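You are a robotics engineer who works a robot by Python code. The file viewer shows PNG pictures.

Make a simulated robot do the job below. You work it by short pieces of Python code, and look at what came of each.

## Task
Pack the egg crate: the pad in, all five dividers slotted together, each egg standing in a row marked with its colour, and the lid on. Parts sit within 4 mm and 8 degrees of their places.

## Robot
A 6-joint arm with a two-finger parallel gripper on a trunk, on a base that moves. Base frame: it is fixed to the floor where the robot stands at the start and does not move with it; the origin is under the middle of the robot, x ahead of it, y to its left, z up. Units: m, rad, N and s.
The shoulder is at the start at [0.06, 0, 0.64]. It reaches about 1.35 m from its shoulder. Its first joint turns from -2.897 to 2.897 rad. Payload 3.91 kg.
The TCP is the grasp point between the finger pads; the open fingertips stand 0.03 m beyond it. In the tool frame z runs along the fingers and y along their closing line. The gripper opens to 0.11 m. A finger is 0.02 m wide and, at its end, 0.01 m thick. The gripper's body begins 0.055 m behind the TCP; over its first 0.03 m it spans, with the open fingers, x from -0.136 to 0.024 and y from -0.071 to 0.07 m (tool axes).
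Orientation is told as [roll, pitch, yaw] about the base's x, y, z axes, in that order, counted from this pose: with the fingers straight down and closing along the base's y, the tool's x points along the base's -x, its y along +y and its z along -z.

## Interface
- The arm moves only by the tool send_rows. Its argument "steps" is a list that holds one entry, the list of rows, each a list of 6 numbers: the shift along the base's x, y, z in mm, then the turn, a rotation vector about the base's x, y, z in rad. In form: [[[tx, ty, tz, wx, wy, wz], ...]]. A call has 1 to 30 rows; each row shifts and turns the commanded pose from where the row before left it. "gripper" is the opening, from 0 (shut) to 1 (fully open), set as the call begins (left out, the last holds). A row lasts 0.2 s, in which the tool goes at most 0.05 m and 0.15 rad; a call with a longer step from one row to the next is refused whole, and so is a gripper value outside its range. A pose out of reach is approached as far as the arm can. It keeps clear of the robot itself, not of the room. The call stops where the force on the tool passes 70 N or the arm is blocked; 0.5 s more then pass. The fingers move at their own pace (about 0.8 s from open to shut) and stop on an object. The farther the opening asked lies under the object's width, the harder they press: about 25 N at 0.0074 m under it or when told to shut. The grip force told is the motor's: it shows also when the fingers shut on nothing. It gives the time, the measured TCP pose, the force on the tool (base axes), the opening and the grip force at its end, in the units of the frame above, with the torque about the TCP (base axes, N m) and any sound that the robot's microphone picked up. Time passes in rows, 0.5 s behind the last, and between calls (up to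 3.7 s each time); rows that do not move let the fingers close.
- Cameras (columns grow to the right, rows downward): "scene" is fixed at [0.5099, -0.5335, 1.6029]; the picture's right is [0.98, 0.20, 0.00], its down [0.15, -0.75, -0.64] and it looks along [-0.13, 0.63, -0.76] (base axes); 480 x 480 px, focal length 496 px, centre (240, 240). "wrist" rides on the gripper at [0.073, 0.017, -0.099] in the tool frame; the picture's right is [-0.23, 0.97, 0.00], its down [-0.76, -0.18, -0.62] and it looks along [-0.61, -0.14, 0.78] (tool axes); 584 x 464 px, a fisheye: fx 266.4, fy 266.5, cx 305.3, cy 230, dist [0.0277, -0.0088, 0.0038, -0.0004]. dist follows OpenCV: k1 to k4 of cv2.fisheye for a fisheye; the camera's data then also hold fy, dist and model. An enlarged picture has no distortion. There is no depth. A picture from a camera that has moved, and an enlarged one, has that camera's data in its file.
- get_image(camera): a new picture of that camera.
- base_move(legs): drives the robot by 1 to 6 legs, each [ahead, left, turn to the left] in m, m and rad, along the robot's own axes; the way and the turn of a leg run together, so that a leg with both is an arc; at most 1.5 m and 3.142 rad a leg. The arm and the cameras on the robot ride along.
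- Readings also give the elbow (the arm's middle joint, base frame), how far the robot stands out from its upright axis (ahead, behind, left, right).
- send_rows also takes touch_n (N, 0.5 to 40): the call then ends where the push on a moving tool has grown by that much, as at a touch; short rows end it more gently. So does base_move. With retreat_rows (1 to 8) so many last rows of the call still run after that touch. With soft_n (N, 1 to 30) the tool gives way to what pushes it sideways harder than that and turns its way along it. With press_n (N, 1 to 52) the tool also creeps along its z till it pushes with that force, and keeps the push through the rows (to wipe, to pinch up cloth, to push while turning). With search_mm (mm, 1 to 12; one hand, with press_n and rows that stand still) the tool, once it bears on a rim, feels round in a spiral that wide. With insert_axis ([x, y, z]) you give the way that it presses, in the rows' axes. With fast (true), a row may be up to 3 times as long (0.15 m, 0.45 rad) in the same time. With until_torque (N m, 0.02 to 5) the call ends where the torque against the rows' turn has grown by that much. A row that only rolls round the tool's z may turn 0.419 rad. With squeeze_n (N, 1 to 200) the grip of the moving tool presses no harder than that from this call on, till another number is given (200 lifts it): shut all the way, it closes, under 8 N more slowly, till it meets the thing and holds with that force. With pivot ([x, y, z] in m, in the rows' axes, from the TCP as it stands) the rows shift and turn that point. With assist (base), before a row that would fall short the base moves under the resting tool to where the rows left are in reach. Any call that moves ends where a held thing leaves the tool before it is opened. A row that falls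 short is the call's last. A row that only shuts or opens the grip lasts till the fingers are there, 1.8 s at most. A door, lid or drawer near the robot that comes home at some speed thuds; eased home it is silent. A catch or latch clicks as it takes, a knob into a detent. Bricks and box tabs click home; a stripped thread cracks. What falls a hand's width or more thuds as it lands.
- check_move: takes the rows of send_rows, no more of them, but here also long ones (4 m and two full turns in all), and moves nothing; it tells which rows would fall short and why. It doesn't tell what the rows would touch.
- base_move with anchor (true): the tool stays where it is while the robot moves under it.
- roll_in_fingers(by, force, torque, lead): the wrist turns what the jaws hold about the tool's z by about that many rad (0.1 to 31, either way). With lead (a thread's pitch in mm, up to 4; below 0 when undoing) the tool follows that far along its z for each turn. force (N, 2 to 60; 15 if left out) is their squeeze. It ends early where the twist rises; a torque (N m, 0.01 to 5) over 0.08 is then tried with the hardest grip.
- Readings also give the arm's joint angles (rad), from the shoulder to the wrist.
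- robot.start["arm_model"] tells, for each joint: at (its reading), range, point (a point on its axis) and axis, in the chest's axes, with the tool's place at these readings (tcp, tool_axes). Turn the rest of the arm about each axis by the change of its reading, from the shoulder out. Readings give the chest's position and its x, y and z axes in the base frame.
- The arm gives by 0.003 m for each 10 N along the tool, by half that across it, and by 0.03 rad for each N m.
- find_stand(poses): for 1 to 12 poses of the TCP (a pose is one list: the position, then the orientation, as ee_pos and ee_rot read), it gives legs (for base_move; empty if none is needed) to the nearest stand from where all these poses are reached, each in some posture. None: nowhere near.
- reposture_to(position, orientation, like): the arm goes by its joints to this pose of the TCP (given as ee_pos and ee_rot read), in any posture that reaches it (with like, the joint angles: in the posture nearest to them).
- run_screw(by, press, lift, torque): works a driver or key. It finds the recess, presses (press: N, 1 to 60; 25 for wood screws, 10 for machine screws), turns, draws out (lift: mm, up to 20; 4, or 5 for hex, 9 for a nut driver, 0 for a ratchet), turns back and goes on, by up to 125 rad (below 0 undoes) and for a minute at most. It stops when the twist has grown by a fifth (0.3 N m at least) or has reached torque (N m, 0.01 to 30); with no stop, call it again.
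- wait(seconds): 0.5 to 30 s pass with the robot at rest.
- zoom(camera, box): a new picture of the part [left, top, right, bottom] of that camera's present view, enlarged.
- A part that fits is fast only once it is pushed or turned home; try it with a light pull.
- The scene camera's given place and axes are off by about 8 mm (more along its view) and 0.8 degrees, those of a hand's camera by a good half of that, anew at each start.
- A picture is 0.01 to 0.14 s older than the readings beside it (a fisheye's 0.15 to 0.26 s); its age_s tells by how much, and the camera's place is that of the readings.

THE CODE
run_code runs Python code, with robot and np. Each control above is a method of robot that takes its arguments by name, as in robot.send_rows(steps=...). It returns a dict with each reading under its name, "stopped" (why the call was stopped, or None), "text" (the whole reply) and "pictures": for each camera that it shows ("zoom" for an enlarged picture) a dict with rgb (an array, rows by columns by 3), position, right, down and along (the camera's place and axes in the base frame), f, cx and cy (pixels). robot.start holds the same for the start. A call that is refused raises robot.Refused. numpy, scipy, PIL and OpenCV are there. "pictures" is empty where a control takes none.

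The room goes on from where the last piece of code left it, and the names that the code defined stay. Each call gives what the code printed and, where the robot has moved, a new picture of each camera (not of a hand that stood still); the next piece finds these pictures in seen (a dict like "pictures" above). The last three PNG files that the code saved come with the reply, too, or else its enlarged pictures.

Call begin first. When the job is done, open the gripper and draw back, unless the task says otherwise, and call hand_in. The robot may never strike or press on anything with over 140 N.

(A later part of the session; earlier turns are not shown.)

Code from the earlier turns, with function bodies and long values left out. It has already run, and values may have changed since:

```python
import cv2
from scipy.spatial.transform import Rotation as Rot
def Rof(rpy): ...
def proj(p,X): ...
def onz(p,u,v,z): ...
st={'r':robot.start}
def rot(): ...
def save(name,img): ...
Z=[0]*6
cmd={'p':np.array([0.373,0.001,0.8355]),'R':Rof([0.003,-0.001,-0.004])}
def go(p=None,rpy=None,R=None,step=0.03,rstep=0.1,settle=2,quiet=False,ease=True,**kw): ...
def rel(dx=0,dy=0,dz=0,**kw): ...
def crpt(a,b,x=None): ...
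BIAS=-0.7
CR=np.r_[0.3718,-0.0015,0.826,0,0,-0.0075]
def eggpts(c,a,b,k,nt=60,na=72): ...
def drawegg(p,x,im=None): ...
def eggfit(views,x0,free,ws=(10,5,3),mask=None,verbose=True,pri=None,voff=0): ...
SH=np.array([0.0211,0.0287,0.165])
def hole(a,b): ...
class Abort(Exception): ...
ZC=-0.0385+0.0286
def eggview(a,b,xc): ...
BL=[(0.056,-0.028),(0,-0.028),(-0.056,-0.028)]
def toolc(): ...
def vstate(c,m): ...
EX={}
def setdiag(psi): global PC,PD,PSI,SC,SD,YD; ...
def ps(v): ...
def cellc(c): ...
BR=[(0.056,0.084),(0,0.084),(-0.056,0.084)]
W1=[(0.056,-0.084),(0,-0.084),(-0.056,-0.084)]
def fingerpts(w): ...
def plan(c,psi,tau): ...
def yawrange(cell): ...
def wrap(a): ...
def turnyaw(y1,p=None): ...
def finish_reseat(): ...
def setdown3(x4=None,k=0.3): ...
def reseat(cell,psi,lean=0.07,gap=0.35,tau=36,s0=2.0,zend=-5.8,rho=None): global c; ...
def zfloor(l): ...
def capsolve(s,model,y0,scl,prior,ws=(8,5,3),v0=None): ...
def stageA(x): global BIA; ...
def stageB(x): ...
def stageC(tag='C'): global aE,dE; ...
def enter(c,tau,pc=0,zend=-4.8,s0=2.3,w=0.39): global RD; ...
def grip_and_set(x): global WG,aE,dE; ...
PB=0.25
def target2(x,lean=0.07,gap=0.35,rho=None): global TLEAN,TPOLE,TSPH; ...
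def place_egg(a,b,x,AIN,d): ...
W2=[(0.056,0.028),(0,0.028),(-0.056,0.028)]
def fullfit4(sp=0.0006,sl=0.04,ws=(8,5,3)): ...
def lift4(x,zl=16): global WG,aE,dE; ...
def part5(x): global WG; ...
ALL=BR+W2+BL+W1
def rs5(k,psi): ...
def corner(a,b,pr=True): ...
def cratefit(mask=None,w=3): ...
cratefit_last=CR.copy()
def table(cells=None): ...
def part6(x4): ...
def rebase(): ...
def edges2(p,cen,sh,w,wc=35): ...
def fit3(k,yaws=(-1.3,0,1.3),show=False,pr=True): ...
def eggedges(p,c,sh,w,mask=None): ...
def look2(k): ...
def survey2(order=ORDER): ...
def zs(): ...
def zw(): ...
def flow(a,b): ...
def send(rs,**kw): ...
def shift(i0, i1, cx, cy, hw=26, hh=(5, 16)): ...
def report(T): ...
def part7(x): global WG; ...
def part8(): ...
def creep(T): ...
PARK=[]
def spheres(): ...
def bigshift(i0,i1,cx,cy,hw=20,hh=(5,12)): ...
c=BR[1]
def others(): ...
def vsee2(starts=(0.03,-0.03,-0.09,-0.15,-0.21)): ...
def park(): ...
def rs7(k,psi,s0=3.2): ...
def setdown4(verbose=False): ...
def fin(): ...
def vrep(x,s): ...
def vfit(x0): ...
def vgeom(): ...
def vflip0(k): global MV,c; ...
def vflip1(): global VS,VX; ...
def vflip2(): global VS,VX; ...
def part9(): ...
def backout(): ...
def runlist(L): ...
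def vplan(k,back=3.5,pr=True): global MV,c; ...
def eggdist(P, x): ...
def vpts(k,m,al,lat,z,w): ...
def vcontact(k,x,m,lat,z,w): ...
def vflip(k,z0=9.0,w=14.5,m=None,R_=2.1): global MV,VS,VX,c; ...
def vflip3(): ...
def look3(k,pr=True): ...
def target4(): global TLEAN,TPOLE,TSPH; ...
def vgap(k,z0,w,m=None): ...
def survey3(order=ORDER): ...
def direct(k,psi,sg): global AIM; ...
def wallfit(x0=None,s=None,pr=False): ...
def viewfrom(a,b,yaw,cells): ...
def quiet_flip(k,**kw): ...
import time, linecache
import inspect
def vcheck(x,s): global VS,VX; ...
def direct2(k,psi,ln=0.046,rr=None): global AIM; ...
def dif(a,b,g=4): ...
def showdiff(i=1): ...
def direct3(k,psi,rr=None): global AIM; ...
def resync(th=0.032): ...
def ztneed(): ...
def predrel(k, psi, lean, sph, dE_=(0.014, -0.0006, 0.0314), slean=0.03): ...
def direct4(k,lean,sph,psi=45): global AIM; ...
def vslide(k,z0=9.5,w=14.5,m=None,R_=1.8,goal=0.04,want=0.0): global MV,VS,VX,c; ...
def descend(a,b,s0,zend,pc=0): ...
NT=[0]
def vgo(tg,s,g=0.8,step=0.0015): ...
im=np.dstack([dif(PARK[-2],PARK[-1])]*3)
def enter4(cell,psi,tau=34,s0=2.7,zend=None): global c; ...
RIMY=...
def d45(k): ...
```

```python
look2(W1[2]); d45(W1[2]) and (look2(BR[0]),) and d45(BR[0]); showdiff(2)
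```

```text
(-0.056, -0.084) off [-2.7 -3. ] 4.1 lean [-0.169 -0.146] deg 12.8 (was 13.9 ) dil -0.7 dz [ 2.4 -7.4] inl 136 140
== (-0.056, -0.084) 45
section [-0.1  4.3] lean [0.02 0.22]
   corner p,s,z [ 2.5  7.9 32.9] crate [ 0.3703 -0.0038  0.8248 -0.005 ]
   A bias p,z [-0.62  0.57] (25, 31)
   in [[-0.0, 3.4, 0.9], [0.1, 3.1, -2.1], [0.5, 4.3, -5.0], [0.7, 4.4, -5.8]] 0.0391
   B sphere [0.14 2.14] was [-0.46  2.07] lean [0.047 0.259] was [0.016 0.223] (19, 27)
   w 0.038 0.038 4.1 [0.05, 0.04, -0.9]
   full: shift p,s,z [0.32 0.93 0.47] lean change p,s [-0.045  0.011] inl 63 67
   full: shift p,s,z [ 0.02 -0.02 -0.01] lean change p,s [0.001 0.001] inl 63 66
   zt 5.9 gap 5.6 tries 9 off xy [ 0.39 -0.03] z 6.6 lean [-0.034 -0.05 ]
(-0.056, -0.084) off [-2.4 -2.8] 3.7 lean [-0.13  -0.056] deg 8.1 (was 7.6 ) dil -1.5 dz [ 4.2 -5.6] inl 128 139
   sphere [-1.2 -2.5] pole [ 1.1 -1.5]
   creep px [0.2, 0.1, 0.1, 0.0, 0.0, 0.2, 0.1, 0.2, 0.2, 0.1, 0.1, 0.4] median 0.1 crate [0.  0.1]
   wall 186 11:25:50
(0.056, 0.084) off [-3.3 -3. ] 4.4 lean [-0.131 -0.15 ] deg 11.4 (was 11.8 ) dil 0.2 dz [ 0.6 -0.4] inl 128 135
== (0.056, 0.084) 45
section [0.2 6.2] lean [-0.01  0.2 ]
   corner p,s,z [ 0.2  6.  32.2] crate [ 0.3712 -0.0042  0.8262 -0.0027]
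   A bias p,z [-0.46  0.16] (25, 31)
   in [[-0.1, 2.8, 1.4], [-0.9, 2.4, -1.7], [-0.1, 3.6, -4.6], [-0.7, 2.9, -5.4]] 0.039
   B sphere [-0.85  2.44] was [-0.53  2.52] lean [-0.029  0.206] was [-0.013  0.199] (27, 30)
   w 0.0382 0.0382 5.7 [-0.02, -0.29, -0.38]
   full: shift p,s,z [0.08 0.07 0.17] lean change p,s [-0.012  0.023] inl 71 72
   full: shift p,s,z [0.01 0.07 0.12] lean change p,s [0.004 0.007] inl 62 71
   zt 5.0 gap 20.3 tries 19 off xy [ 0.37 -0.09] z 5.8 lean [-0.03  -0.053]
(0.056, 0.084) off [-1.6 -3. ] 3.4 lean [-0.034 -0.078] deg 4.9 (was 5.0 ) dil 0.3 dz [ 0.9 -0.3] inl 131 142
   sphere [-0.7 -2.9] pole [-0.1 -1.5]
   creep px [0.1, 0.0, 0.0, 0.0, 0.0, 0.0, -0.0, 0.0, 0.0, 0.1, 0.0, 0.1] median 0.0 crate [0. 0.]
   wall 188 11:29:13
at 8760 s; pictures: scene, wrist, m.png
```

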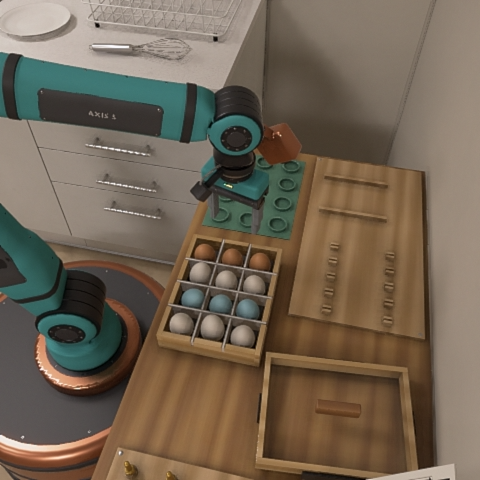

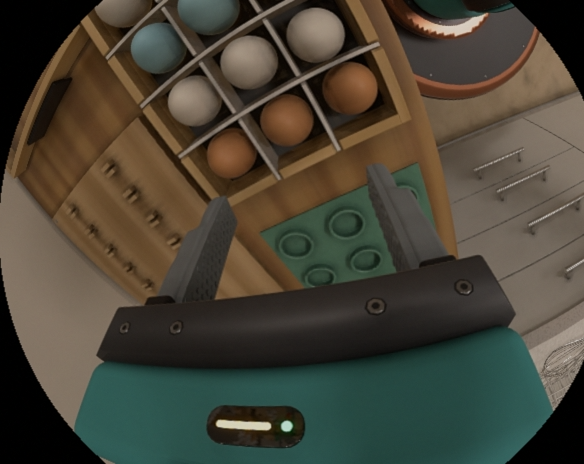

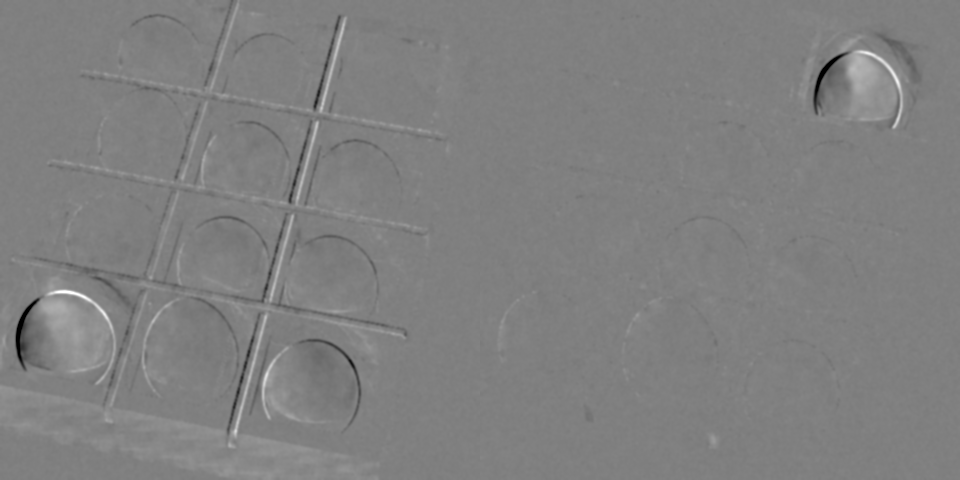

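```python
go([0.372,0.05,0.93],[0,0,0],step=0.02,rstep=0.13,quiet=True,settle=0)
look3(BL[2]);look2(BL[1]);look2(W1[1])
for z0 in (4,6,8):
    for w in (12,14.5,17):
        print(z0,w,[vgap(BL[2],z0,w,m=m_) for m_ in ((-0.92,0.38),(-0.86,0.51),(-0.77,0.64),(-0.68,0.73))])
```

```text
(-0.056, -0.028) off [ 4.7 -0.5] 4.7 lean [ 0.446 -0.258] deg 29.5 (was 29.4 ) dil 0.3 dz [-0.1 -0.8 -2.1] inl 206 215
   sphere [0.1 1.9] pole [-8.   6.5]
(0, -0.028) off [ 2.1 -3.9] 4.4 lean [ 0.099 -0.182] deg 11.9 (was 12.1 ) dil 0.4 dz [-0.2 -0. ] inl 135 142
(0, -0.084) off [-1.9  3.8] 4.3 lean [-0.09  0.16] deg 10.5 (was 10.4 ) dil 0.3 dz [ 0.2 -0.3] inl 137 143
4 12 [(-33.8, -6.3), (-33.5, -5.8), (-33.1, -2.4), (-32.4, 1.5)]
4 14.5 [(-33.2, -6.0), (-32.8, -6.2), (-32.4, -3.4), (-31.9, 0.3)]
4 17 [(-32.5, -5.3), (-32.2, -6.3), (-31.8, -4.3), (-31.3, -0.8)]
6 12 [(-33.2, -4.6), (-32.7, -4.3), (-32.2, -1.5), (-31.9, 2.0)]
6 14.5 [(-32.4, -4.1), (-32.2, -4.6), (-31.7, -2.4), (-31.3, 0.9)]
6 17 [(-31.7, -3.5), (-31.5, -4.7), (-30.8, -3.1), (-30.6, -0.2)]
8 12 [(-32.3, -2.6), (-32.1, -2.7), (-31.6, -0.5), (-31.0, 2.7)]
8 14.5 [(-31.6, -2.2), (-31.2, -2.7), (-30.6, -1.1), (-30.5, 1.6)]
8 17 [(-30.8, -1.6), (-30.2, -2.6), (-29.6, -1.7), (-29.4, 0.6)]
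at 8794 s; pictures: scene, wrist, m.png
```

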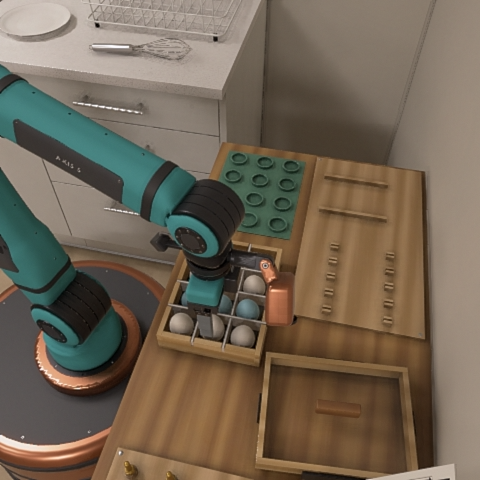

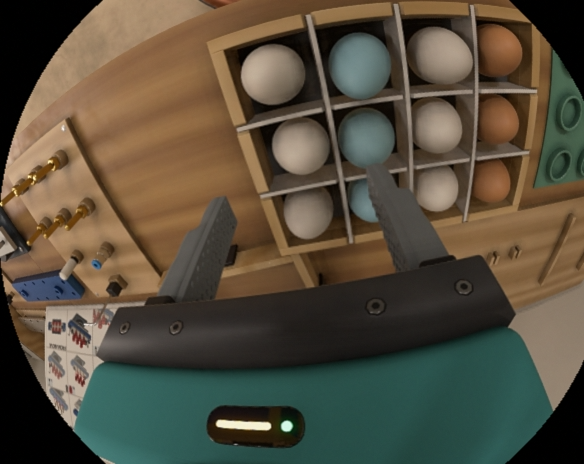

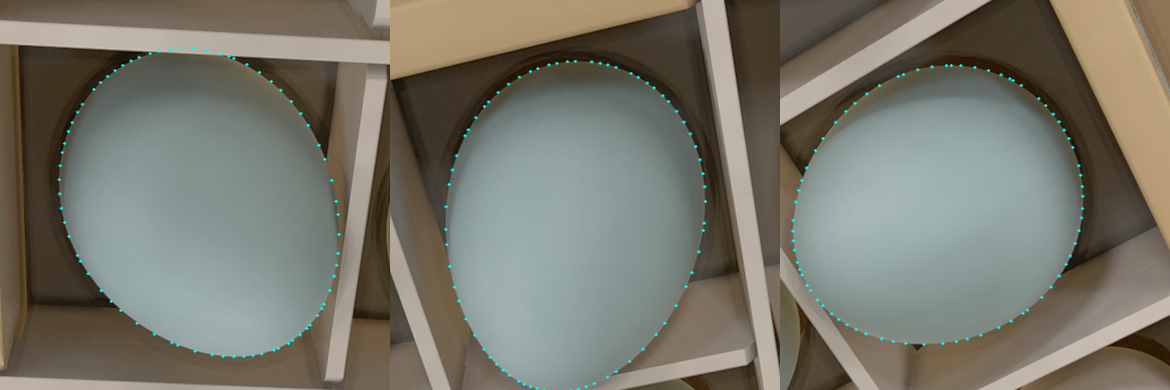

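```python
look3(W2[2]);look3(BL[1])
for z0,w in ((9,14.5),(9,13),(11,13)):
    print(z0,w,'BL1',[vgap(BL[1],z0,w,m=m_) for m_ in ((-0.38,0.92),(-0.5,0.87),(-0.6,0.8),(-0.7,0.7))])
    print(z0,w,'W22',[vgap(W2[2],z0,w,m=m_) for m_ in ((-0.6,-0.8),(-0.7,-0.7),(-0.8,-0.6),(-0.87,-0.5))])
    print(z0,w,'W11',[vgap(W1[1],z0,w,m=m_) for m_ in ((0.38,-0.92),(0.5,-0.87),(0.6,-0.8),(0.7,-0.7))])
print(z0,w,[vgap(BL[2],5,12,m=m_) for m_ in ((-0.68,0.73),(-0.62,0.78),(-0.55,0.83))])
```

```text
(-0.056, 0.028) off [2.2 3.2] 3.9 lean [0.119 0.142] deg 10.6 (was 10.6 ) dil 0.3 dz [ 0.7 -0.3 -0.3] inl 203 208
   sphere [1.3 1.4] pole [-0.9 -1.2]
(0, -0.028) off [ 2.1 -3.7] 4.3 lean [ 0.11  -0.184] deg 12.3 (was 12.4 ) dil 0.1 dz [-0.   0.1 -0. ] inl 207 214
   sphere [ 1.  -2.3] pole [-1.  1.]
9 14.5 BL1 [(-27.9, -5.5), (-28.1, -3.2), (-28.1, -0.2), (-28.1, 3.4)]
9 14.5 W22 [(-27.0, 2.1), (-26.8, 5.6), (-26.7, 6.0), (-26.5, 3.0)]
9 14.5 W11 [(-26.9, -5.5), (-26.9, -3.1), (-27.1, 0.1), (-27.0, 3.5)]
9 13 BL1 [(-28.6, -5.3), (-28.5, -2.6), (-28.6, 0.6), (-28.4, 4.0)]
9 13 W22 [(-27.7, 2.7), (-27.3, 6.3), (-27.3, 6.6), (-27.1, 3.5)]
9 13 W11 [(-27.3, -5.2), (-27.5, -2.6), (-27.5, 0.6), (-27.5, 4.1)]
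11 13 BL1 [(-27.1, -3.3), (-27.0, -1.2), (-27.2, 1.6), (-27.0, 4.9)]
11 13 W22 [(-26.1, 3.8), (-25.8, 7.2), (-25.8, 7.8), (-25.7, 5.0)]
11 13 W11 [(-25.8, -3.2), (-26.0, -1.2), (-26.2, 1.7), (-25.9, 5.1)]
11 13 [(-32.1, 1.9), (-31.8, 4.2), (-31.4, 6.4)]
at 8823 s; pictures: scene, wrist, m.png
```

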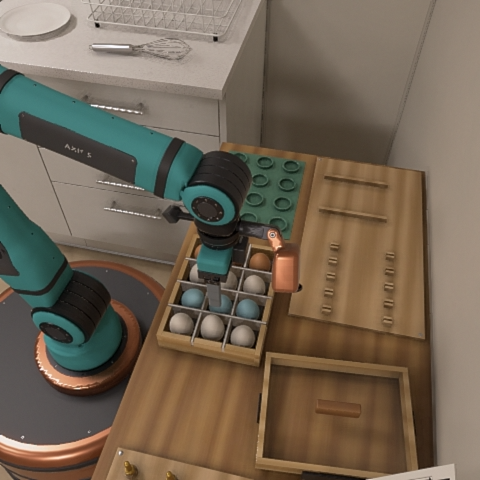

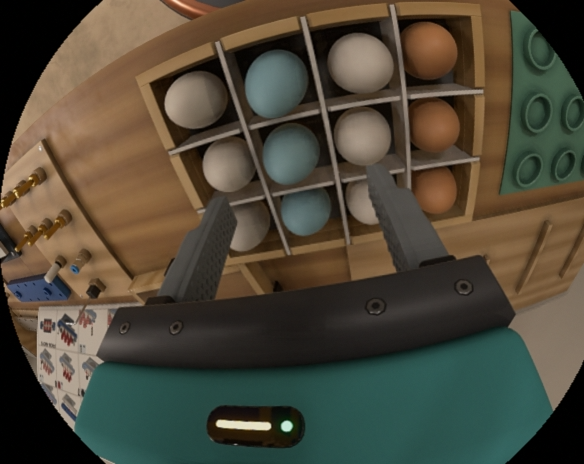

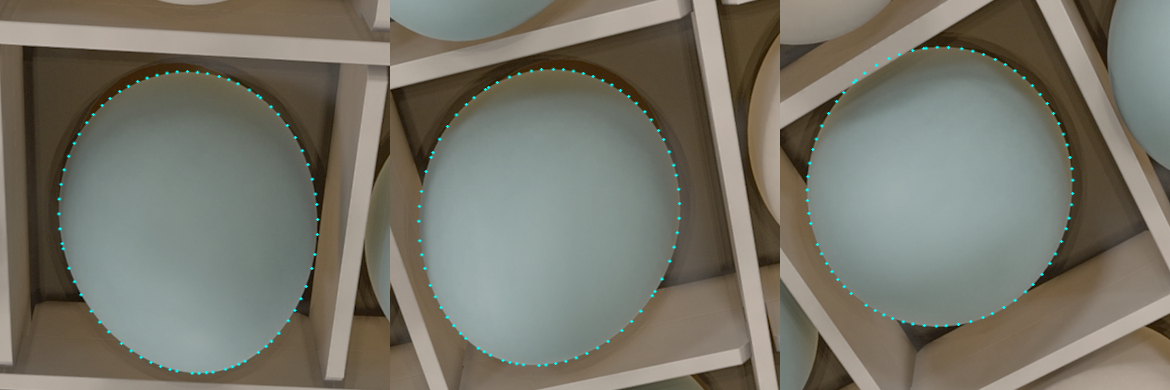

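```python
quiet_flip(W2[2],m=(-0.8,-0.6),R_=2.7) and quiet_flip(BL[1],w=13,m=(-0.68,0.73),R_=2.1); showdiff(2)
```

```text
== (-0.056, 0.028) m [-0.8 -0.6] pole 1.4 -1.6 contact -26.7 gap 6.0
   touch [-0.8, -0.2, 0.7]
   V [-17.3  -0.9  11.5] sphere [2.2 0. ] lean [ 0.011 -0.023] pole [2.  0.4] (57, 61) [0.  0.3 1.6]
   pushed 1.2
   V [-17.1  -0.9  11.4] sphere [2.3 0.1] lean [ 0.017 -0.028] pole [2.  0.6] (56, 61) [0.4 0.8 2.5]
(-0.056, 0.028) off [ 0.2 -4.2] 4.2 lean [ 0.056 -0.105] deg 6.8 (was 7.2 ) dil 0.4 dz [ 0.1 -0.1] inl 134 141
   sphere [-0.1 -3.5] pole [-1.1 -1.6]
   creep px [0.1, 0.0, 0.0, -0.0, -0.0, -1.0, -0.0, -0.0, -0.0, 0.1, 0.1, 0.1] median 0.0 crate [0. 0.]
== (0, -0.028) m [-0.68  0.73] pole 1.4 2.2 contact -28.5 gap 3.2
   V [-18.1  -0.3  11.9] sphere [ 1.3 -0.4] lean [-0.019 -0.004] pole [ 1.6 -0.4] (61, 63) [ 0.2 -0.3  0.1]
   pushed 2.0
   V [-15.   -0.2  12.6] sphere [ 2.3 -0.2] lean [ 0.044 -0.014] pole [1.5 0.1] (57, 57) [ 0.2 -0.2  0.4]
(0, -0.028) off [-1.8  2.5] 3.1 lean [-0.026  0.051] deg 3.3 (was 3.2 ) dil 0.5 dz [ 0.5 -0.2] inl 137 143
   sphere [-1.5  1.4] pole [-1.1  0.5]
   creep px [0.1, 0.0, 0.0, -0.0, -0.0, -0.0, -0.0, -1.0, -0.0, 0.1, 0.1, 0.1] median 0.0 crate [0. 0.]
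at 8903 s; pictures: scene, wrist, m.png
```

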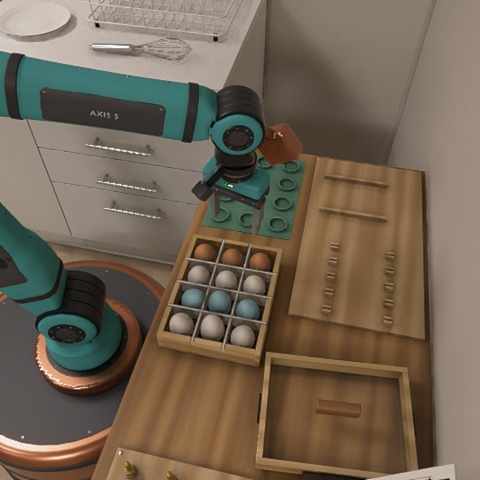

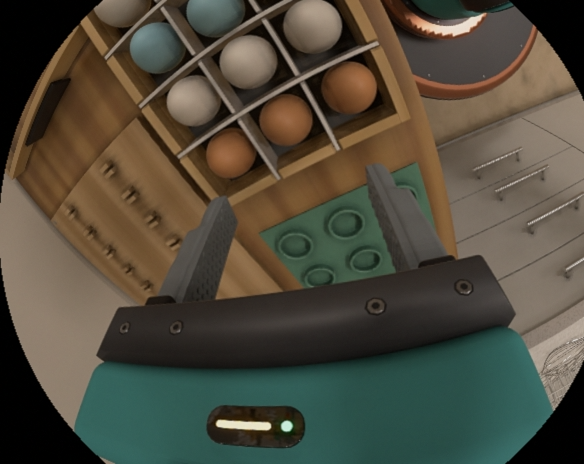

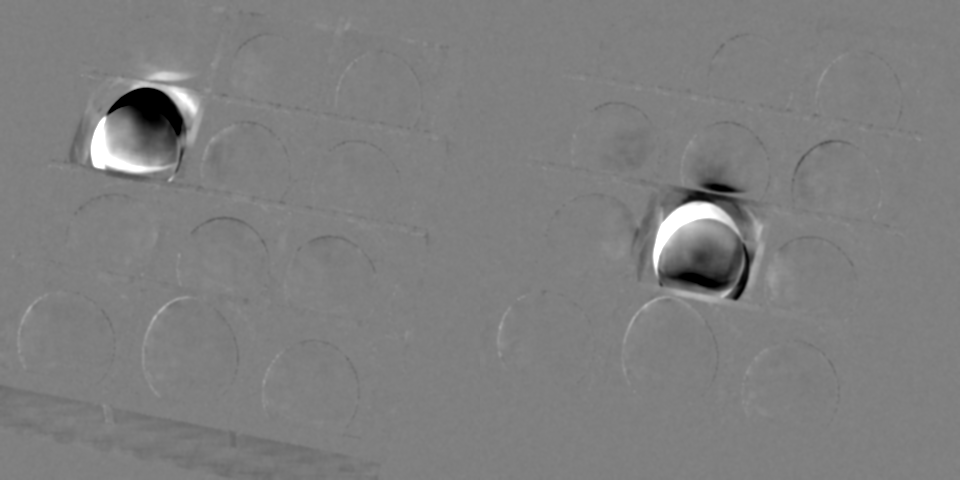

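```python
def vup(k,m,z0=5.0,w=12.5,R_=2.6,want=0.0,ztop=10.0,nmax=40,start=True):
    global c,MV,VX,VS,VCT
    c=k;m=MV=np.array(m)/np.linalg.norm(m);n=np.array([-m[1],m[0]]);h=np.array(hole(*c))
    if start:
        x=EX[c].copy();pole=(x[:2]-h)*1000-28.5*x[6:];pm,pn=pole@m,pole@n+(x[6:]@n)*(38.6+z0)
        VCT=ct=vcontact(k,x,m,pn,z0,w)+1.1
        gap=min(eggdist(vpts(k,m,ct-3,pn,z0,w),EX[j]).min() for j in ALL if j!=k)
        yaw=np.arctan2(-m[1],-m[0]);print('==',k,'m',np.round(m,2),'pole',round(pm,1),round(pn,1),'contact',round(ct,1),'gap',round(gap,1))
        if gap<0.8: raise Abort('no room')
        tg=crpt(*(h+((ct-3)*m+pn*n)/1000))
        go([cmd['p'][0],cmd['p'][1],0.92],[0,0,0],step=0.012,rstep=0.13,settle=0,quiet=True)
        go([tg[0],tg[1],0.91],[0,0,yaw+CR[5]],gripper=w/110,step=0.02,rstep=0.12,settle=3,quiet=True)
        if resync(): raise Abort('pose')
        rebase();go([tg[0],tg[1],0.889],step=0.008,settle=3,quiet=True)
        s=vstate(c,m);s=vgo([ct-3,pn,23],s,0.85,0.004);s=vgo([ct-3,pn,15],s,0.8,0.003);s=vgo([ct-3,pn,z0+3],s,0.85,0.003);s=vgo([ct-2.0,pn,z0+0.3],s)
        x=vfit(x);vrep(x,s)
    else: x,s,ct=VX.copy(),vstate(c,m),VCT
    NT[0]=0
    for i in range(nmax):
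        lm,ln=x[6:]@m,x[6:]@n;VS=s;f=np.array(st['r'].get('mean force') or [0,0,0])
        if vfit.q[0]<42 or abs(ln)>0.22 or abs(lm)>0.6 or s[0]>-11: save('m',vfit.im);raise Abort('lost')
        VX=x;save('m',vfit.im)
        sp=((x[:2]-h)*1000-10.5*x[6:])@m;pm=sp-18*lm
        if pm<R_-1.3 and lm>0.03: return True
        if NT[0]>=2 or np.linalg.norm(f)>2.0: raise Abort('touches')
        if s[0]<ct-0.3: s1=vgo([min(s[0]+2.2,ct+0.6),s[1],z0],s,0.8,0.0008)
        elif lm<-0.03 and (s[2]>ztop or f[2]>1.3) and s[2]>z0+2:
            s1=vgo([s[0]-4.5,s[1],s[2]],s,0.9,0.0016);s1=vgo([s1[0]-1.2,s1[1],z0+0.5],s1,0.8,0.0012);print('   lower contact')
        else:
            rim=sp>R_-0.5;d=1.7 if lm<-0.08 else 1.1
            lat=-np.clip((ln-(want if lm>-0.1 else 0))*14,-0.7,0.7)
            s1=vgo([s[0]+d,s[1]+lat,s[2]+(0.55*d if rim and s[2]<ztop+1.5 else 0)],s,0.85,0.0008)
        xp=x.copy();dd=(max(ct,s1[0])-max(ct,s[0]))/(38 if sp<R_ or s1[0]<s[0] else 27);xp[6:]+=m*dd;xp[:2]+=m*dd*(0.0285 if sp<R_ or dd<0 else 0.0105);s=s1
        x=vfit(xp);vrep(x,s)
    VX,VS=x,s;return False
print([vgap(BL[2],5,12.5,m=m_) for m_ in ((-0.68,0.73),(-0.62,0.78),(-0.55,0.83))])
try: print(vup(BL[2],(-0.62,0.785),nmax=10))
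except Abort as e_: print('ABORT',e_)
```

```text
[(-32.1, 3.1), (-31.7, 4.7), (-31.2, 6.2)]
== (-0.056, -0.028) m [-0.62  0.78] pole 10.1 -6.1 contact -31.7 gap 4.8
   V [-35.3  -7.3   5.7] sphere [ 1.7 -1.3] lean [-0.478 -0.208] pole [10.3  2.5] (70, 70) [-0.1  0.3  0.3]
   V [-32.8  -6.8   5.9] sphere [ 1.7 -1.2] lean [-0.478 -0.206] pole [10.3  2.5] (68, 68) [0.1 0.1 0.2]
   V [-30.9  -7.5   6.1] sphere [ 1.7 -1.6] lean [-0.471 -0.23 ] pole [10.2  2.6] (65, 65) [ 0.1 -0.5  0.3]
ABORT lost
at 8920 s; pictures: scene, wrist, m.png
```

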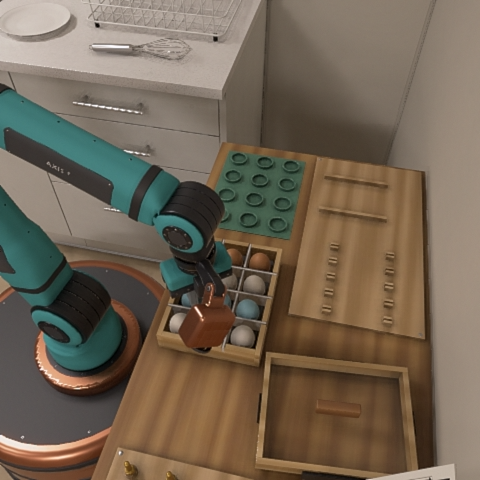

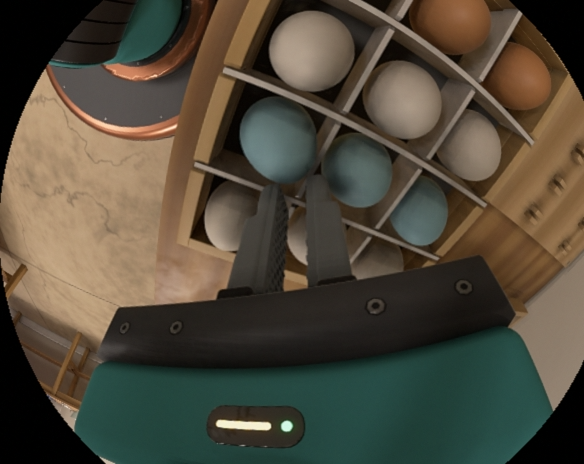

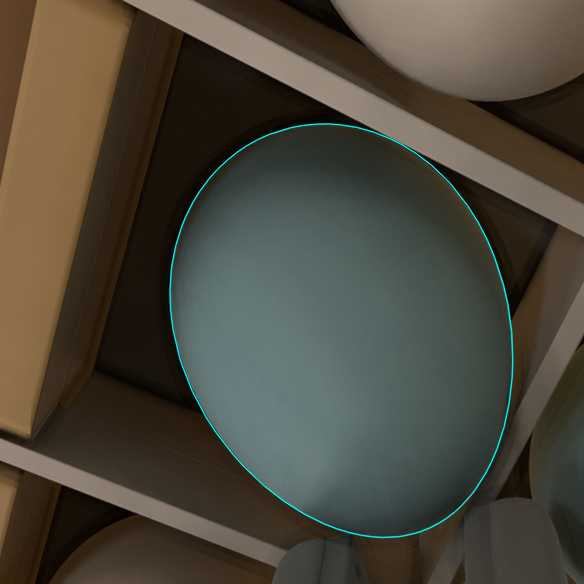

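```python
src=inspect.getsource(vup).replace("abs(ln)>0.22","abs(ln)>0.32").replace("(ln-(want if lm>-0.1 else 0))*14,-0.7,0.7)","(ln-(want if lm>-0.1 else 0))*14,-1.3,1.3)")
linecache.cache['vup_src']=(len(src),None,src.splitlines(True),'vup_src')
exec(compile(src,'vup_src','exec'),globals())
try: print(vup(BL[2],(-0.62,0.785),nmax=9,start=False))
except Abort as e_: print('ABORT',e_)
```

```text
V [-30.7  -6.8   5. ] sphere [ 1.7 -1.6] lean [-0.437 -0.235] pole [9.5 2.6] (65, 65) [-0.2 -0.6  0.4]
   V [-28.2  -5.1   4.6] sphere [ 2.6 -1. ] lean [-0.326 -0.174] pole [8.4 2.2] (63, 63) [ 0.1 -1.   0.8]
   V [-26.9  -4.3   5.7] sphere [ 3.  -0.7] lean [-0.291 -0.152] pole [8.2 2.1] (63, 63) [ 0.2 -0.2  0.3]
   V [-25.6  -3.2   6. ] sphere [ 3.4 -0.5] lean [-0.257 -0.133] pole [8.  1.9] (61, 61) [0.1 0.  0.3]
   V [-24.6  -3.2   7.3] sphere [ 3.6 -0.4] lean [-0.239 -0.13 ] pole [7.9 1.9] (61, 61) [ 0.4 -0.1  0.6]
   V [-21.8  -1.7   7.9] sphere [2.9 0.8] lean [-0.081 -0.121] pole [4.4 2.9] (62, 63) [ 0.2  0.2 -0.1]
   V [-20.6  -0.5   8.3] sphere [3.2 1.7] lean [-0.029 -0.105] pole [3.8 3.5] (63, 64) [ 0.2 -0.5  0.1]
   V [-20.3   1.    8.8] sphere [3.1 2.5] lean [-0.021 -0.09 ] pole [3.5 4.1] (65, 67) [ 0.2 -0.1  0.2]
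   V [-19.9   2.2   9.1] sphere [3.5 2.7] lean [ 0.015 -0.066] pole [3.2 3.9] (66, 67) [0.4 0.2 0.6]
False
at 8932 s; pictures: scene, wrist, m.png
```

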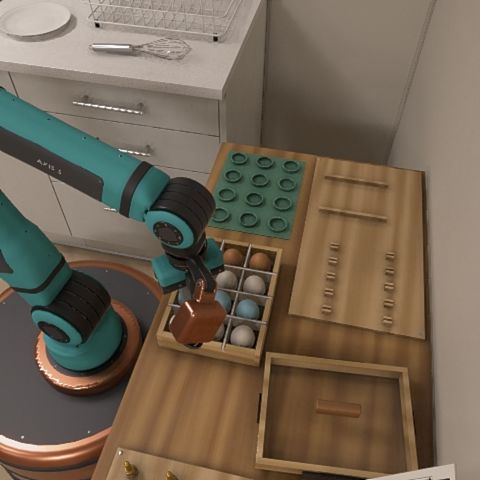

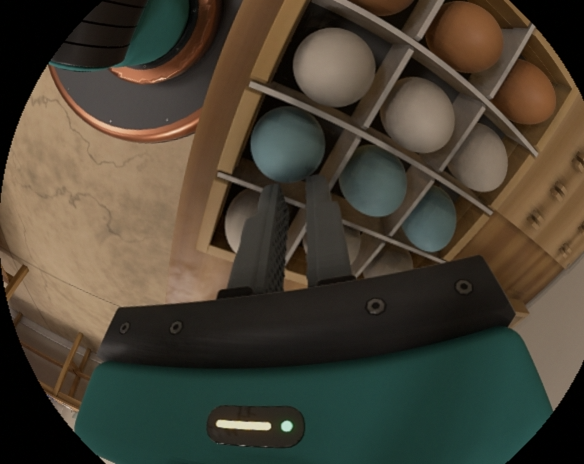

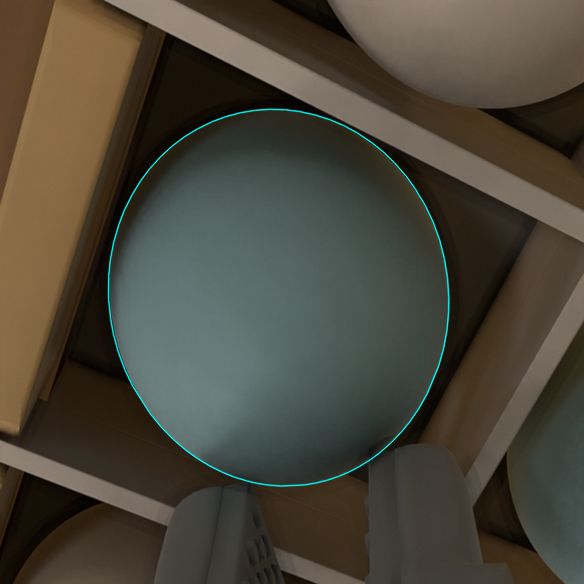

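```python
m=MV;n=np.array([-m[1],m[0]]);pv=np.r_[23.8*m-1.1*n,0]/1000
Rz=Rot.from_euler('z',0.1).as_matrix();p0=cmd['p'].copy();ctr=p0+pv;rows=[]
for i in range(5):
    p1=ctr+Rz@(p0-ctr);rows.append(list((p1-p0)*1000)+[0,0,0.1]);p0=p1
r=send(rows+[Z]*3,touch_n=2.5);print(r['stopped'],r.get('mean force'))
MV=Rot.from_euler('z',0.5).apply(np.r_[m,0])[:2];print(MV)
s=vstate(c,MV);x=vfit(VX);vrep(x,s);VX=x;save('m',vfit.im)
```

```text
None [0.4, 0.3, 0.46]
[-0.9202  0.3915]
   V [-18.5  -0.7   9. ] sphere [3.6 0.7] lean [ 0.013 -0.099] pole [3.3 2.5] (60, 64) [0.4 0.3 0.5]
at 8934 s; pictures: scene, wrist, m.png
```

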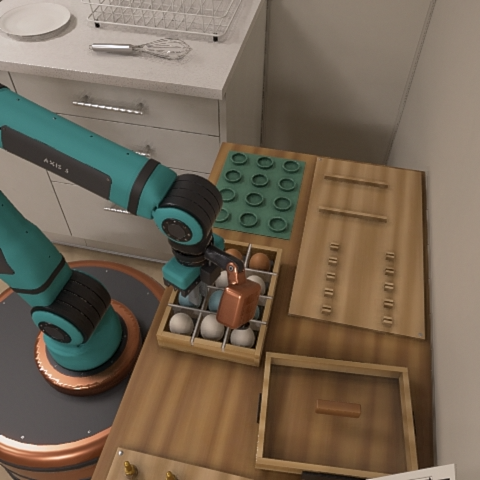

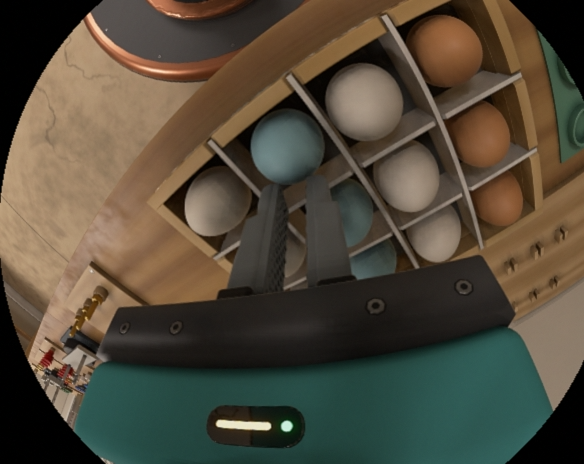

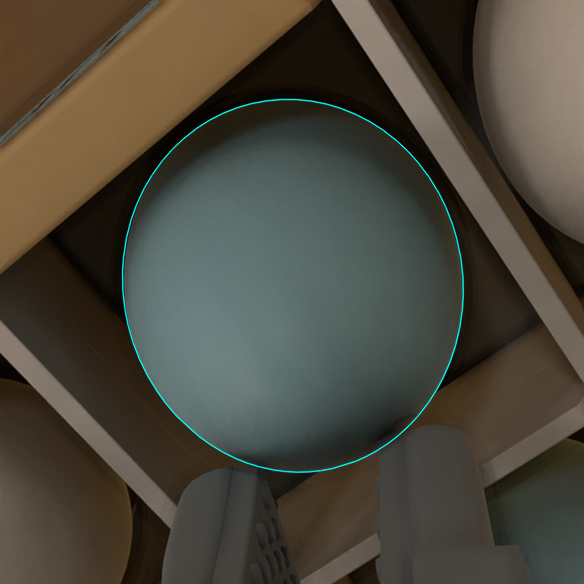

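```python
try: print(vup(BL[2],MV.copy(),nmax=6,start=False,R_=2.8,ztop=9.5))
except Abort as e_: print('ABORT',e_)
```

```text
V [-17.3   0.1   9.2] sphere [4.1 0.7] lean [ 0.054 -0.085] pole [3.1 2.2] (58, 61) [0.6 0.1 0.5]
   V [-17.3   0.1   9.2] sphere [4.1 0.7] lean [ 0.056 -0.088] pole [3.  2.3] (58, 61) [ 0.6 -0.1  0.2]
   V [-16.4   1.    9.4] sphere [4.6 0.7] lean [ 0.098 -0.082] pole [2.8 2.2] (57, 59) [0.4 0.1 0.6]
   V [-15.8   3.   10.1] sphere [5.1 0.8] lean [ 0.137 -0.085] pole [2.6 2.4] (54, 55) [ 0.4 -0.1  0.4]
   V [-14.8   3.9  10.3] sphere [5.5 0.9] lean [ 0.198 -0.085] pole [2.  2.4] (55, 57) [ 0.3  0.2 -0. ]
   touch [1.7, -0.1, 0.9]
   V [-14.2   4.6  11. ] sphere [5.5 1.2] lean [ 0.202 -0.083] pole [1.9 2.7] (52, 55) [0 0 0]
False
at 8941 s; pictures: scene, wrist, m.png
```

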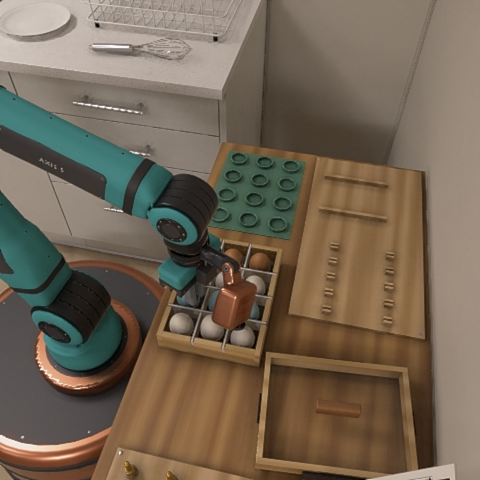

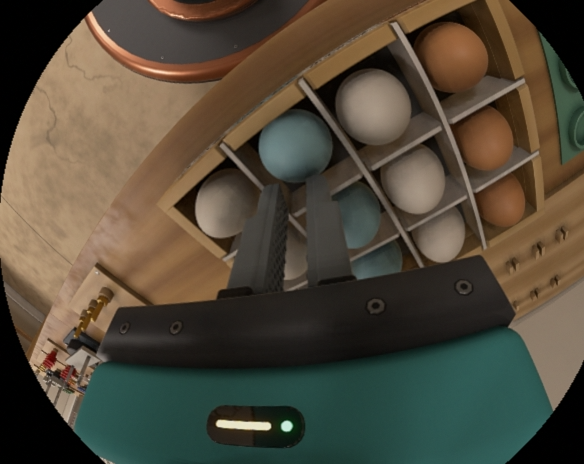

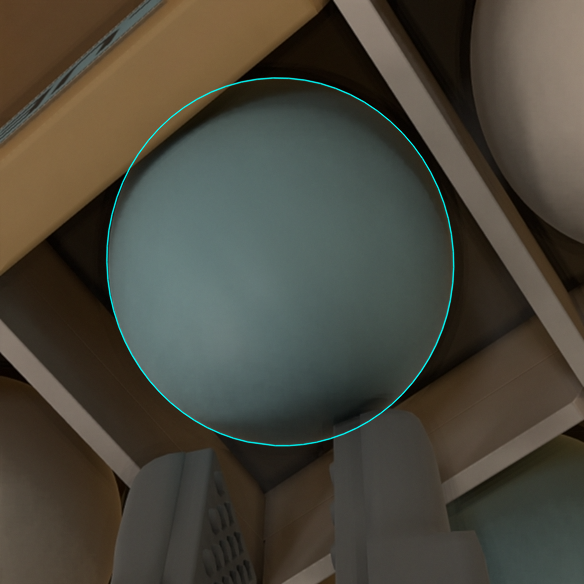

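```python
rebase();s=vstate(c,MV);x=VX
for i in range(3):
    s=vgo([s[0]-1.0,s[1]-0.3,s[2]-0.2],s,0.9,0.0008);x=vfit(x);vrep(x,s);VX=x
save('m',vfit.im)
```

```text
V [-15.6   4.   10.1] sphere [5.2 0.9] lean [ 0.179 -0.1  ] pole [1.9 2.7] (54, 55) [ 0.3 -0.  -0.1]
   V [-16.5   3.6  10.3] sphere [4.6 0.9] lean [ 0.128 -0.102] pole [2.3 2.7] (55, 56) [ 0.4 -0.3  0.4]
   V [-16.5   3.6  10.3] sphere [4.6 0.9] lean [ 0.122 -0.102] pole [2.4 2.7] (55, 56) [0.2 0.3 0.4]
at 8945 s; pictures: scene, wrist, m.png
```

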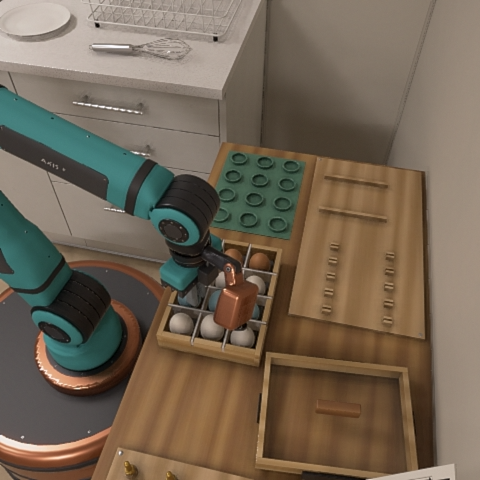

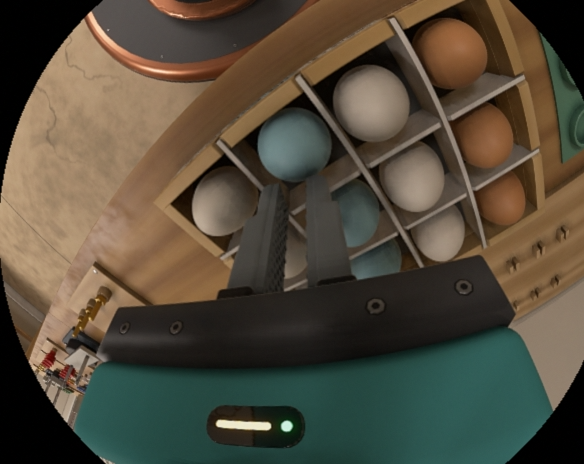

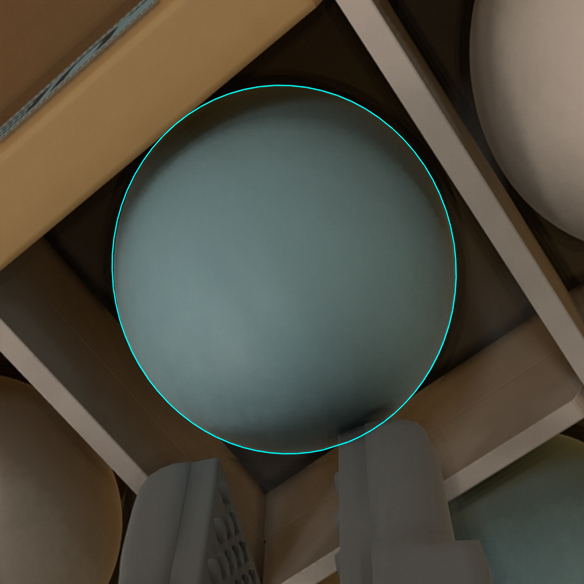

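```python
m=MV;n=np.array([-m[1],m[0]]);pv=np.r_[24.1*m-5.1*n,0]/1000
Rz=Rot.from_euler('z',-0.1).as_matrix();p0=cmd['p'].copy();ctr=p0+pv;rows=[]
for i in range(5):
    p1=ctr+Rz@(p0-ctr);rows.append(list((p1-p0)*1000)+[0,0,-0.1]);p0=p1
r=send(rows+[Z]*3,touch_n=2.5);print(r['stopped'],r.get('mean force'))
MV=Rot.from_euler('z',-0.5).apply(np.r_[m,0])[:2]
s=vstate(c,MV);x=vfit(VX);vrep(x,s)
for tg in ([-20,2.5,8.8],[-22.5,1.5,8],[-25,0.5,7.3],[-27.5,0,7],[-30,0,7]):
    s0_=s;s=vgo(tg,s,0.9,0.001);xp=x.copy();dd=(s[0]-s0_[0])/42;xp[6:]+=MV*dd;xp[:2]+=MV*dd*0.026
    x=vfit(xp);vrep(x,s)
VX=x;vflip3();showdiff()
```

```text
None [-0.13, -0.34, 0.78]
   V [-18.1   7.3   9.7] sphere [3.7 0.9] lean [ 0.115 -0.093] pole [1.6 2.6] (59, 62) [-0.1 -0.3  0.8]
   V [-19.6   1.5   9.7] sphere [ 2.5 -0.9] lean [ 0.043 -0.15 ] pole [1.8 1.8] (56, 58) [0.3 0.1 0.1]
   V [-22.5   1.6   7.5] sphere [ 2.  -1.3] lean [ 0.004 -0.184] pole [1.9 2. ] (59, 60) [-0.   0.2 -0.2]
   V [-24.5   1.    7.9] sphere [ 2.  -1.3] lean [ 0.006 -0.186] pole [1.9 2.1] (62, 62) [-0.1 -0.1 -0.3]
   V [-26.5   0.2   7. ] sphere [ 2.  -1.2] lean [ 0.004 -0.184] pole [1.9 2.1] (62, 62) [ 0.2 -0.2  0. ]
   V [-29.6  -0.3   6.5] sphere [ 1.9 -1.2] lean [ 0.006 -0.186] pole [1.8 2.1] (62, 62) [ 0.1 -0.1  0.1]
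(-0.056, -0.028) off [1.4 3.3] 3.6 lean [0.162 0.103] deg 11.0 (was 10.8 ) dil 0.4 dz [-0.2 -1.1] inl 144 144
   sphere [-0.3  1.9] pole [-3.2  0. ]
   creep px [0.1, 0.0, 0.0, -0.1, -0.1, -0.1, 0.0, 0.0, -0.3, 0.1, 0.3, 0.1] median 0.0 crate [0. 0.]
at 8973 s; pictures: scene, wrist, m.png
```

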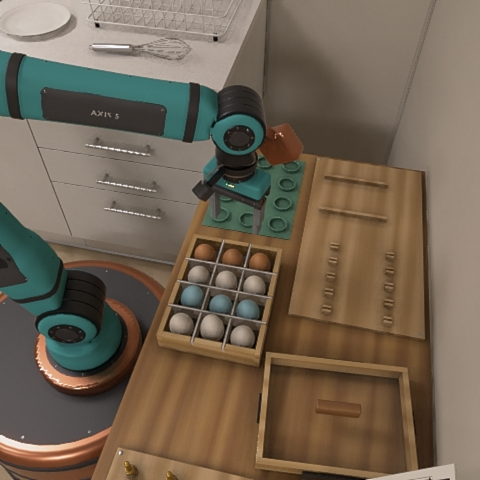

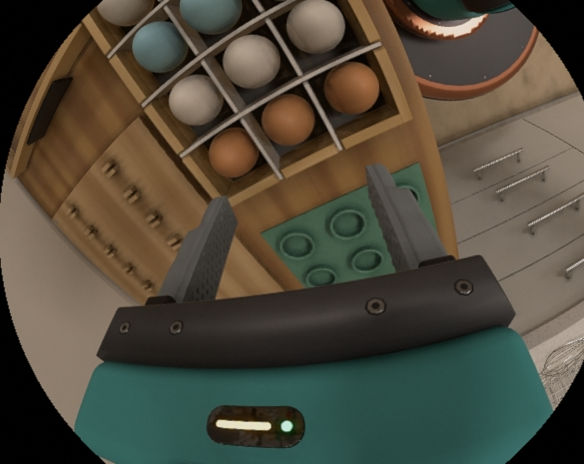

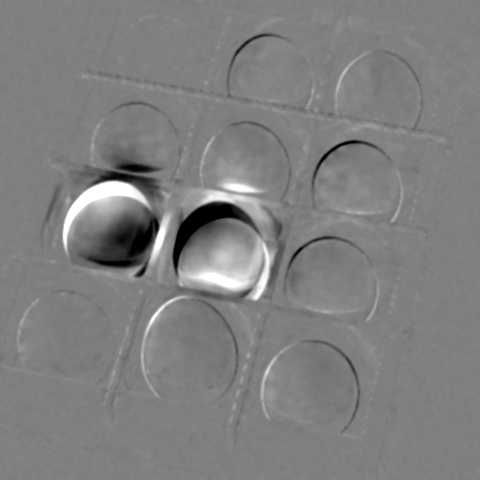

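```python
def lrot(L): return Rot.from_rotvec([-L[1],L[0],0]).as_matrix()
def sph(x,k): return (x[:2]-np.array(hole(*k)))*1000-10.5*x[6:]
TIPO=np.array([0,BIAS/1000*0.6,0.03])
def ppose(k,x,yaw,tilt,zp):
    # tool pose (crate frame) with the fingertip centre on the egg's section zp mm over the rim; also the section's width
    R=lrot(tilt)@Rof([0,0,yaw]);ax=lrot(x[6:])[:,2];T=x[:3]+ax*(zp/1000-x[2])/ax[2]
    E=(eggpts([0,0,0],*SH,nt=140)@lrot(x[6:]).T+x[:3]-T)@R;E=E[(E[:,2]<-0.001)&(np.abs(E[:,0])<0.01)]
    lo,hi=E[:,1].min(),E[:,1].max();top=E[E[:,2]>-0.003];xm=(top[:,0].min()+top[:,0].max())/2
    T=T+R@[0,(lo+hi)/2,0];return T,R,(hi-lo)*1000
def pgap(k,x,yaw,tilt,zp,extra=4.5):
    T,R,w=ppose(k,x,yaw,tilt,zp);P=(fingerpts(w+extra)@R.T+T-R@TIPO)*1000;P=P[P[:,2]<26]
    g=[(eggdist(P,EX[j]).min(),j) for j in ALL if j!=k and np.hypot(j[0]-k[0],j[1]-k[1])<0.09]
    return round(float(min(g)[0]),1),round(float(P[:,2].min()),1),round(float(w),1)
def pfit(x0,pri=(.004,.08)):
    t,Rt=toolc();xc=cratefit_last.copy();p_=eggview(*c,xc);cam=np.array(p_['position']);cc=np.array(c)
    F=fingerpts(st['r']['grip_width']*1000);hs=[cv2.convexHull(proj(p_,F[sg*(F[:,1]-BIAS/1000)>0]@Rt.T+t).astype(np.float32)) for sg in (-1,1)]
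    def mk(uv):
        P=np.array([onz(p_,u[0],u[1],0.0005) for u in uv])[:,:2]-cc
        fr=np.array([max(cv2.pointPolygonTest(h_,(float(u[0]),float(u[1])),True) for h_ in hs)<-12 for u in uv])
        return fr&~((np.abs(P).max(1)>0.0255)&(P@(cam[:2]-cc)>0))
    x_,n_,ni=eggfit([(p_,2)],x0,[0,1,2,6,7],ws=(14,8,5,3),verbose=False,mask=mk,pri=[pri[0],pri[0],0.0004,.001,.002,.1,pri[1],pri[1]])
    pfit.im=drawegg(p_,x_);pfit.q=(int(ni),int(n_));pfit.tool=(t,Rt);return x_
def prep(x,tag=''):
    t,Rt=pfit.tool;tip=(t+Rt@TIPO)*1000
    print('   ',tag,'sph',np.round(sph(x,c),2),'lean',np.round(x[6:],3),'dz',round((x[2]-ZC)*1000,1),'tip',np.round(tip-np.r_[hole(*c),0]*1000,1),pfit.q,'w',st['r']['grip_width'],st['r']['finger_force'],np.round(st['r'].get('mean force') or [0,0,0],1))
def c2b(v): return Rot.from_euler('z',CR[5]).apply(v)
def pmove(v,**kw):
    v=c2b(v);n=max(1,int(np.ceil(np.linalg.norm(v)/kw.pop('step',1.5))))
    return send([list(v/n)+[0,0,0]]*n+[Z]*3,**kw)
def penter(k,yaw,tilt,zp=4.5):
    global c,PX,PB
    c=k;x=EX[k].copy();T,R,w=ppose(k,x,yaw,tilt,zp);g=pgap(k,x,yaw,tilt,zp)
    print('==',k,'yaw',round(yaw,2),'tilt',np.round(tilt,3),'gap,z,w',g)
    if g[0]<1.0 or g[1]<1.8: raise Abort('no room')
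    Rb=Rot.from_euler('z',CR[5]).as_matrix()@R;tg=crpt(T[0],T[1])-Rb@TIPO
    go([cmd['p'][0],cmd['p'][1],0.92],[0,0,0],step=0.012,rstep=0.13,settle=0,quiet=True)
    go([tg[0],tg[1],0.91],R=Rb,gripper=(w+4.5)/110,step=0.02,rstep=0.12,settle=3,quiet=True)
    if resync(): raise Abort('pose')
    rebase();go([tg[0],tg[1],0.887],step=0.008,settle=3,quiet=True)
    for dz,g_,stp in ((15,0.85,4),(7,0.8,3),(2.5,0.8,2),(0,0.75,1.3)):
        t,Rt=toolc();r=pmove(((T-t-Rt@TIPO)*1000+[0,0,dz])*g_,step=stp,touch_n=2.0)
        if r['stopped']: print('   touch',r['contact_force'],dz)
    for i in range(4):
        xa=pfit(x);t,Rt=pfit.tool;T2,_,_=ppose(k,xa,yaw,tilt,zp);e=(T2-t-Rt@TIPO)*1000;el=R.T@e
        if abs(el[1])<0.5 and abs(el[0])<2 and abs(e[2])<0.8: break
        pmove(e*0.6)
    prep(xa,'before');PX=xa;PB=xa-x;save('m',pfit.im)
go([0.372,0.05,0.93],[0,0,0],step=0.02,rstep=0.13,quiet=True,settle=0)
look3(BL[1]);look3(BL[2])
x=EX[BL[2]];L1=0.075*np.array([0.38,0.92]);dL=x[6:]-L1
for yaw in (-1.57,-1.3,-1.0,-0.785,-0.5,0,0.785): print(yaw,np.round([-np.sin(yaw),np.cos(yaw)],2),pgap(BL[2],x,yaw,dL/2,4.5))
```

```text
(0, -0.028) off [ 2.2 -3.7] 4.3 lean [ 0.137 -0.174] deg 12.7 (was 12.9 ) dil 0.1 dz [0.  0.2 0.1] inl 208 210
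   sphere [ 0.8 -2.5] pole [-1.7  0.7]
(-0.056, -0.028) off [1.5 3.4] 3.8 lean [0.158 0.105] deg 10.9 (was 10.6 ) dil 0.6 dz [-0.  -0.5 -2.5] inl 203 207
   sphere [-0.1  2. ] pole [-2.9  0.1]
-1.57 [1. 0.] (9.0, 2.5, 32.1)
-1.3 [0.96 0.27] (8.3, 2.7, 32.2)
-1.0 [0.84 0.54] (11.7, 2.6, 32.1)
-0.785 [0.71 0.71] (7.4, 2.6, 32.2)
-0.5 [0.48 0.88] (1.8, 2.7, 32.1)
0 [-0.  1.] (1.7, 3.4, 32.1)
0.785 [-0.71  0.71] (4.4, 3.0, 32.2)
at 9006 s; pictures: scene, wrist, m.png
```

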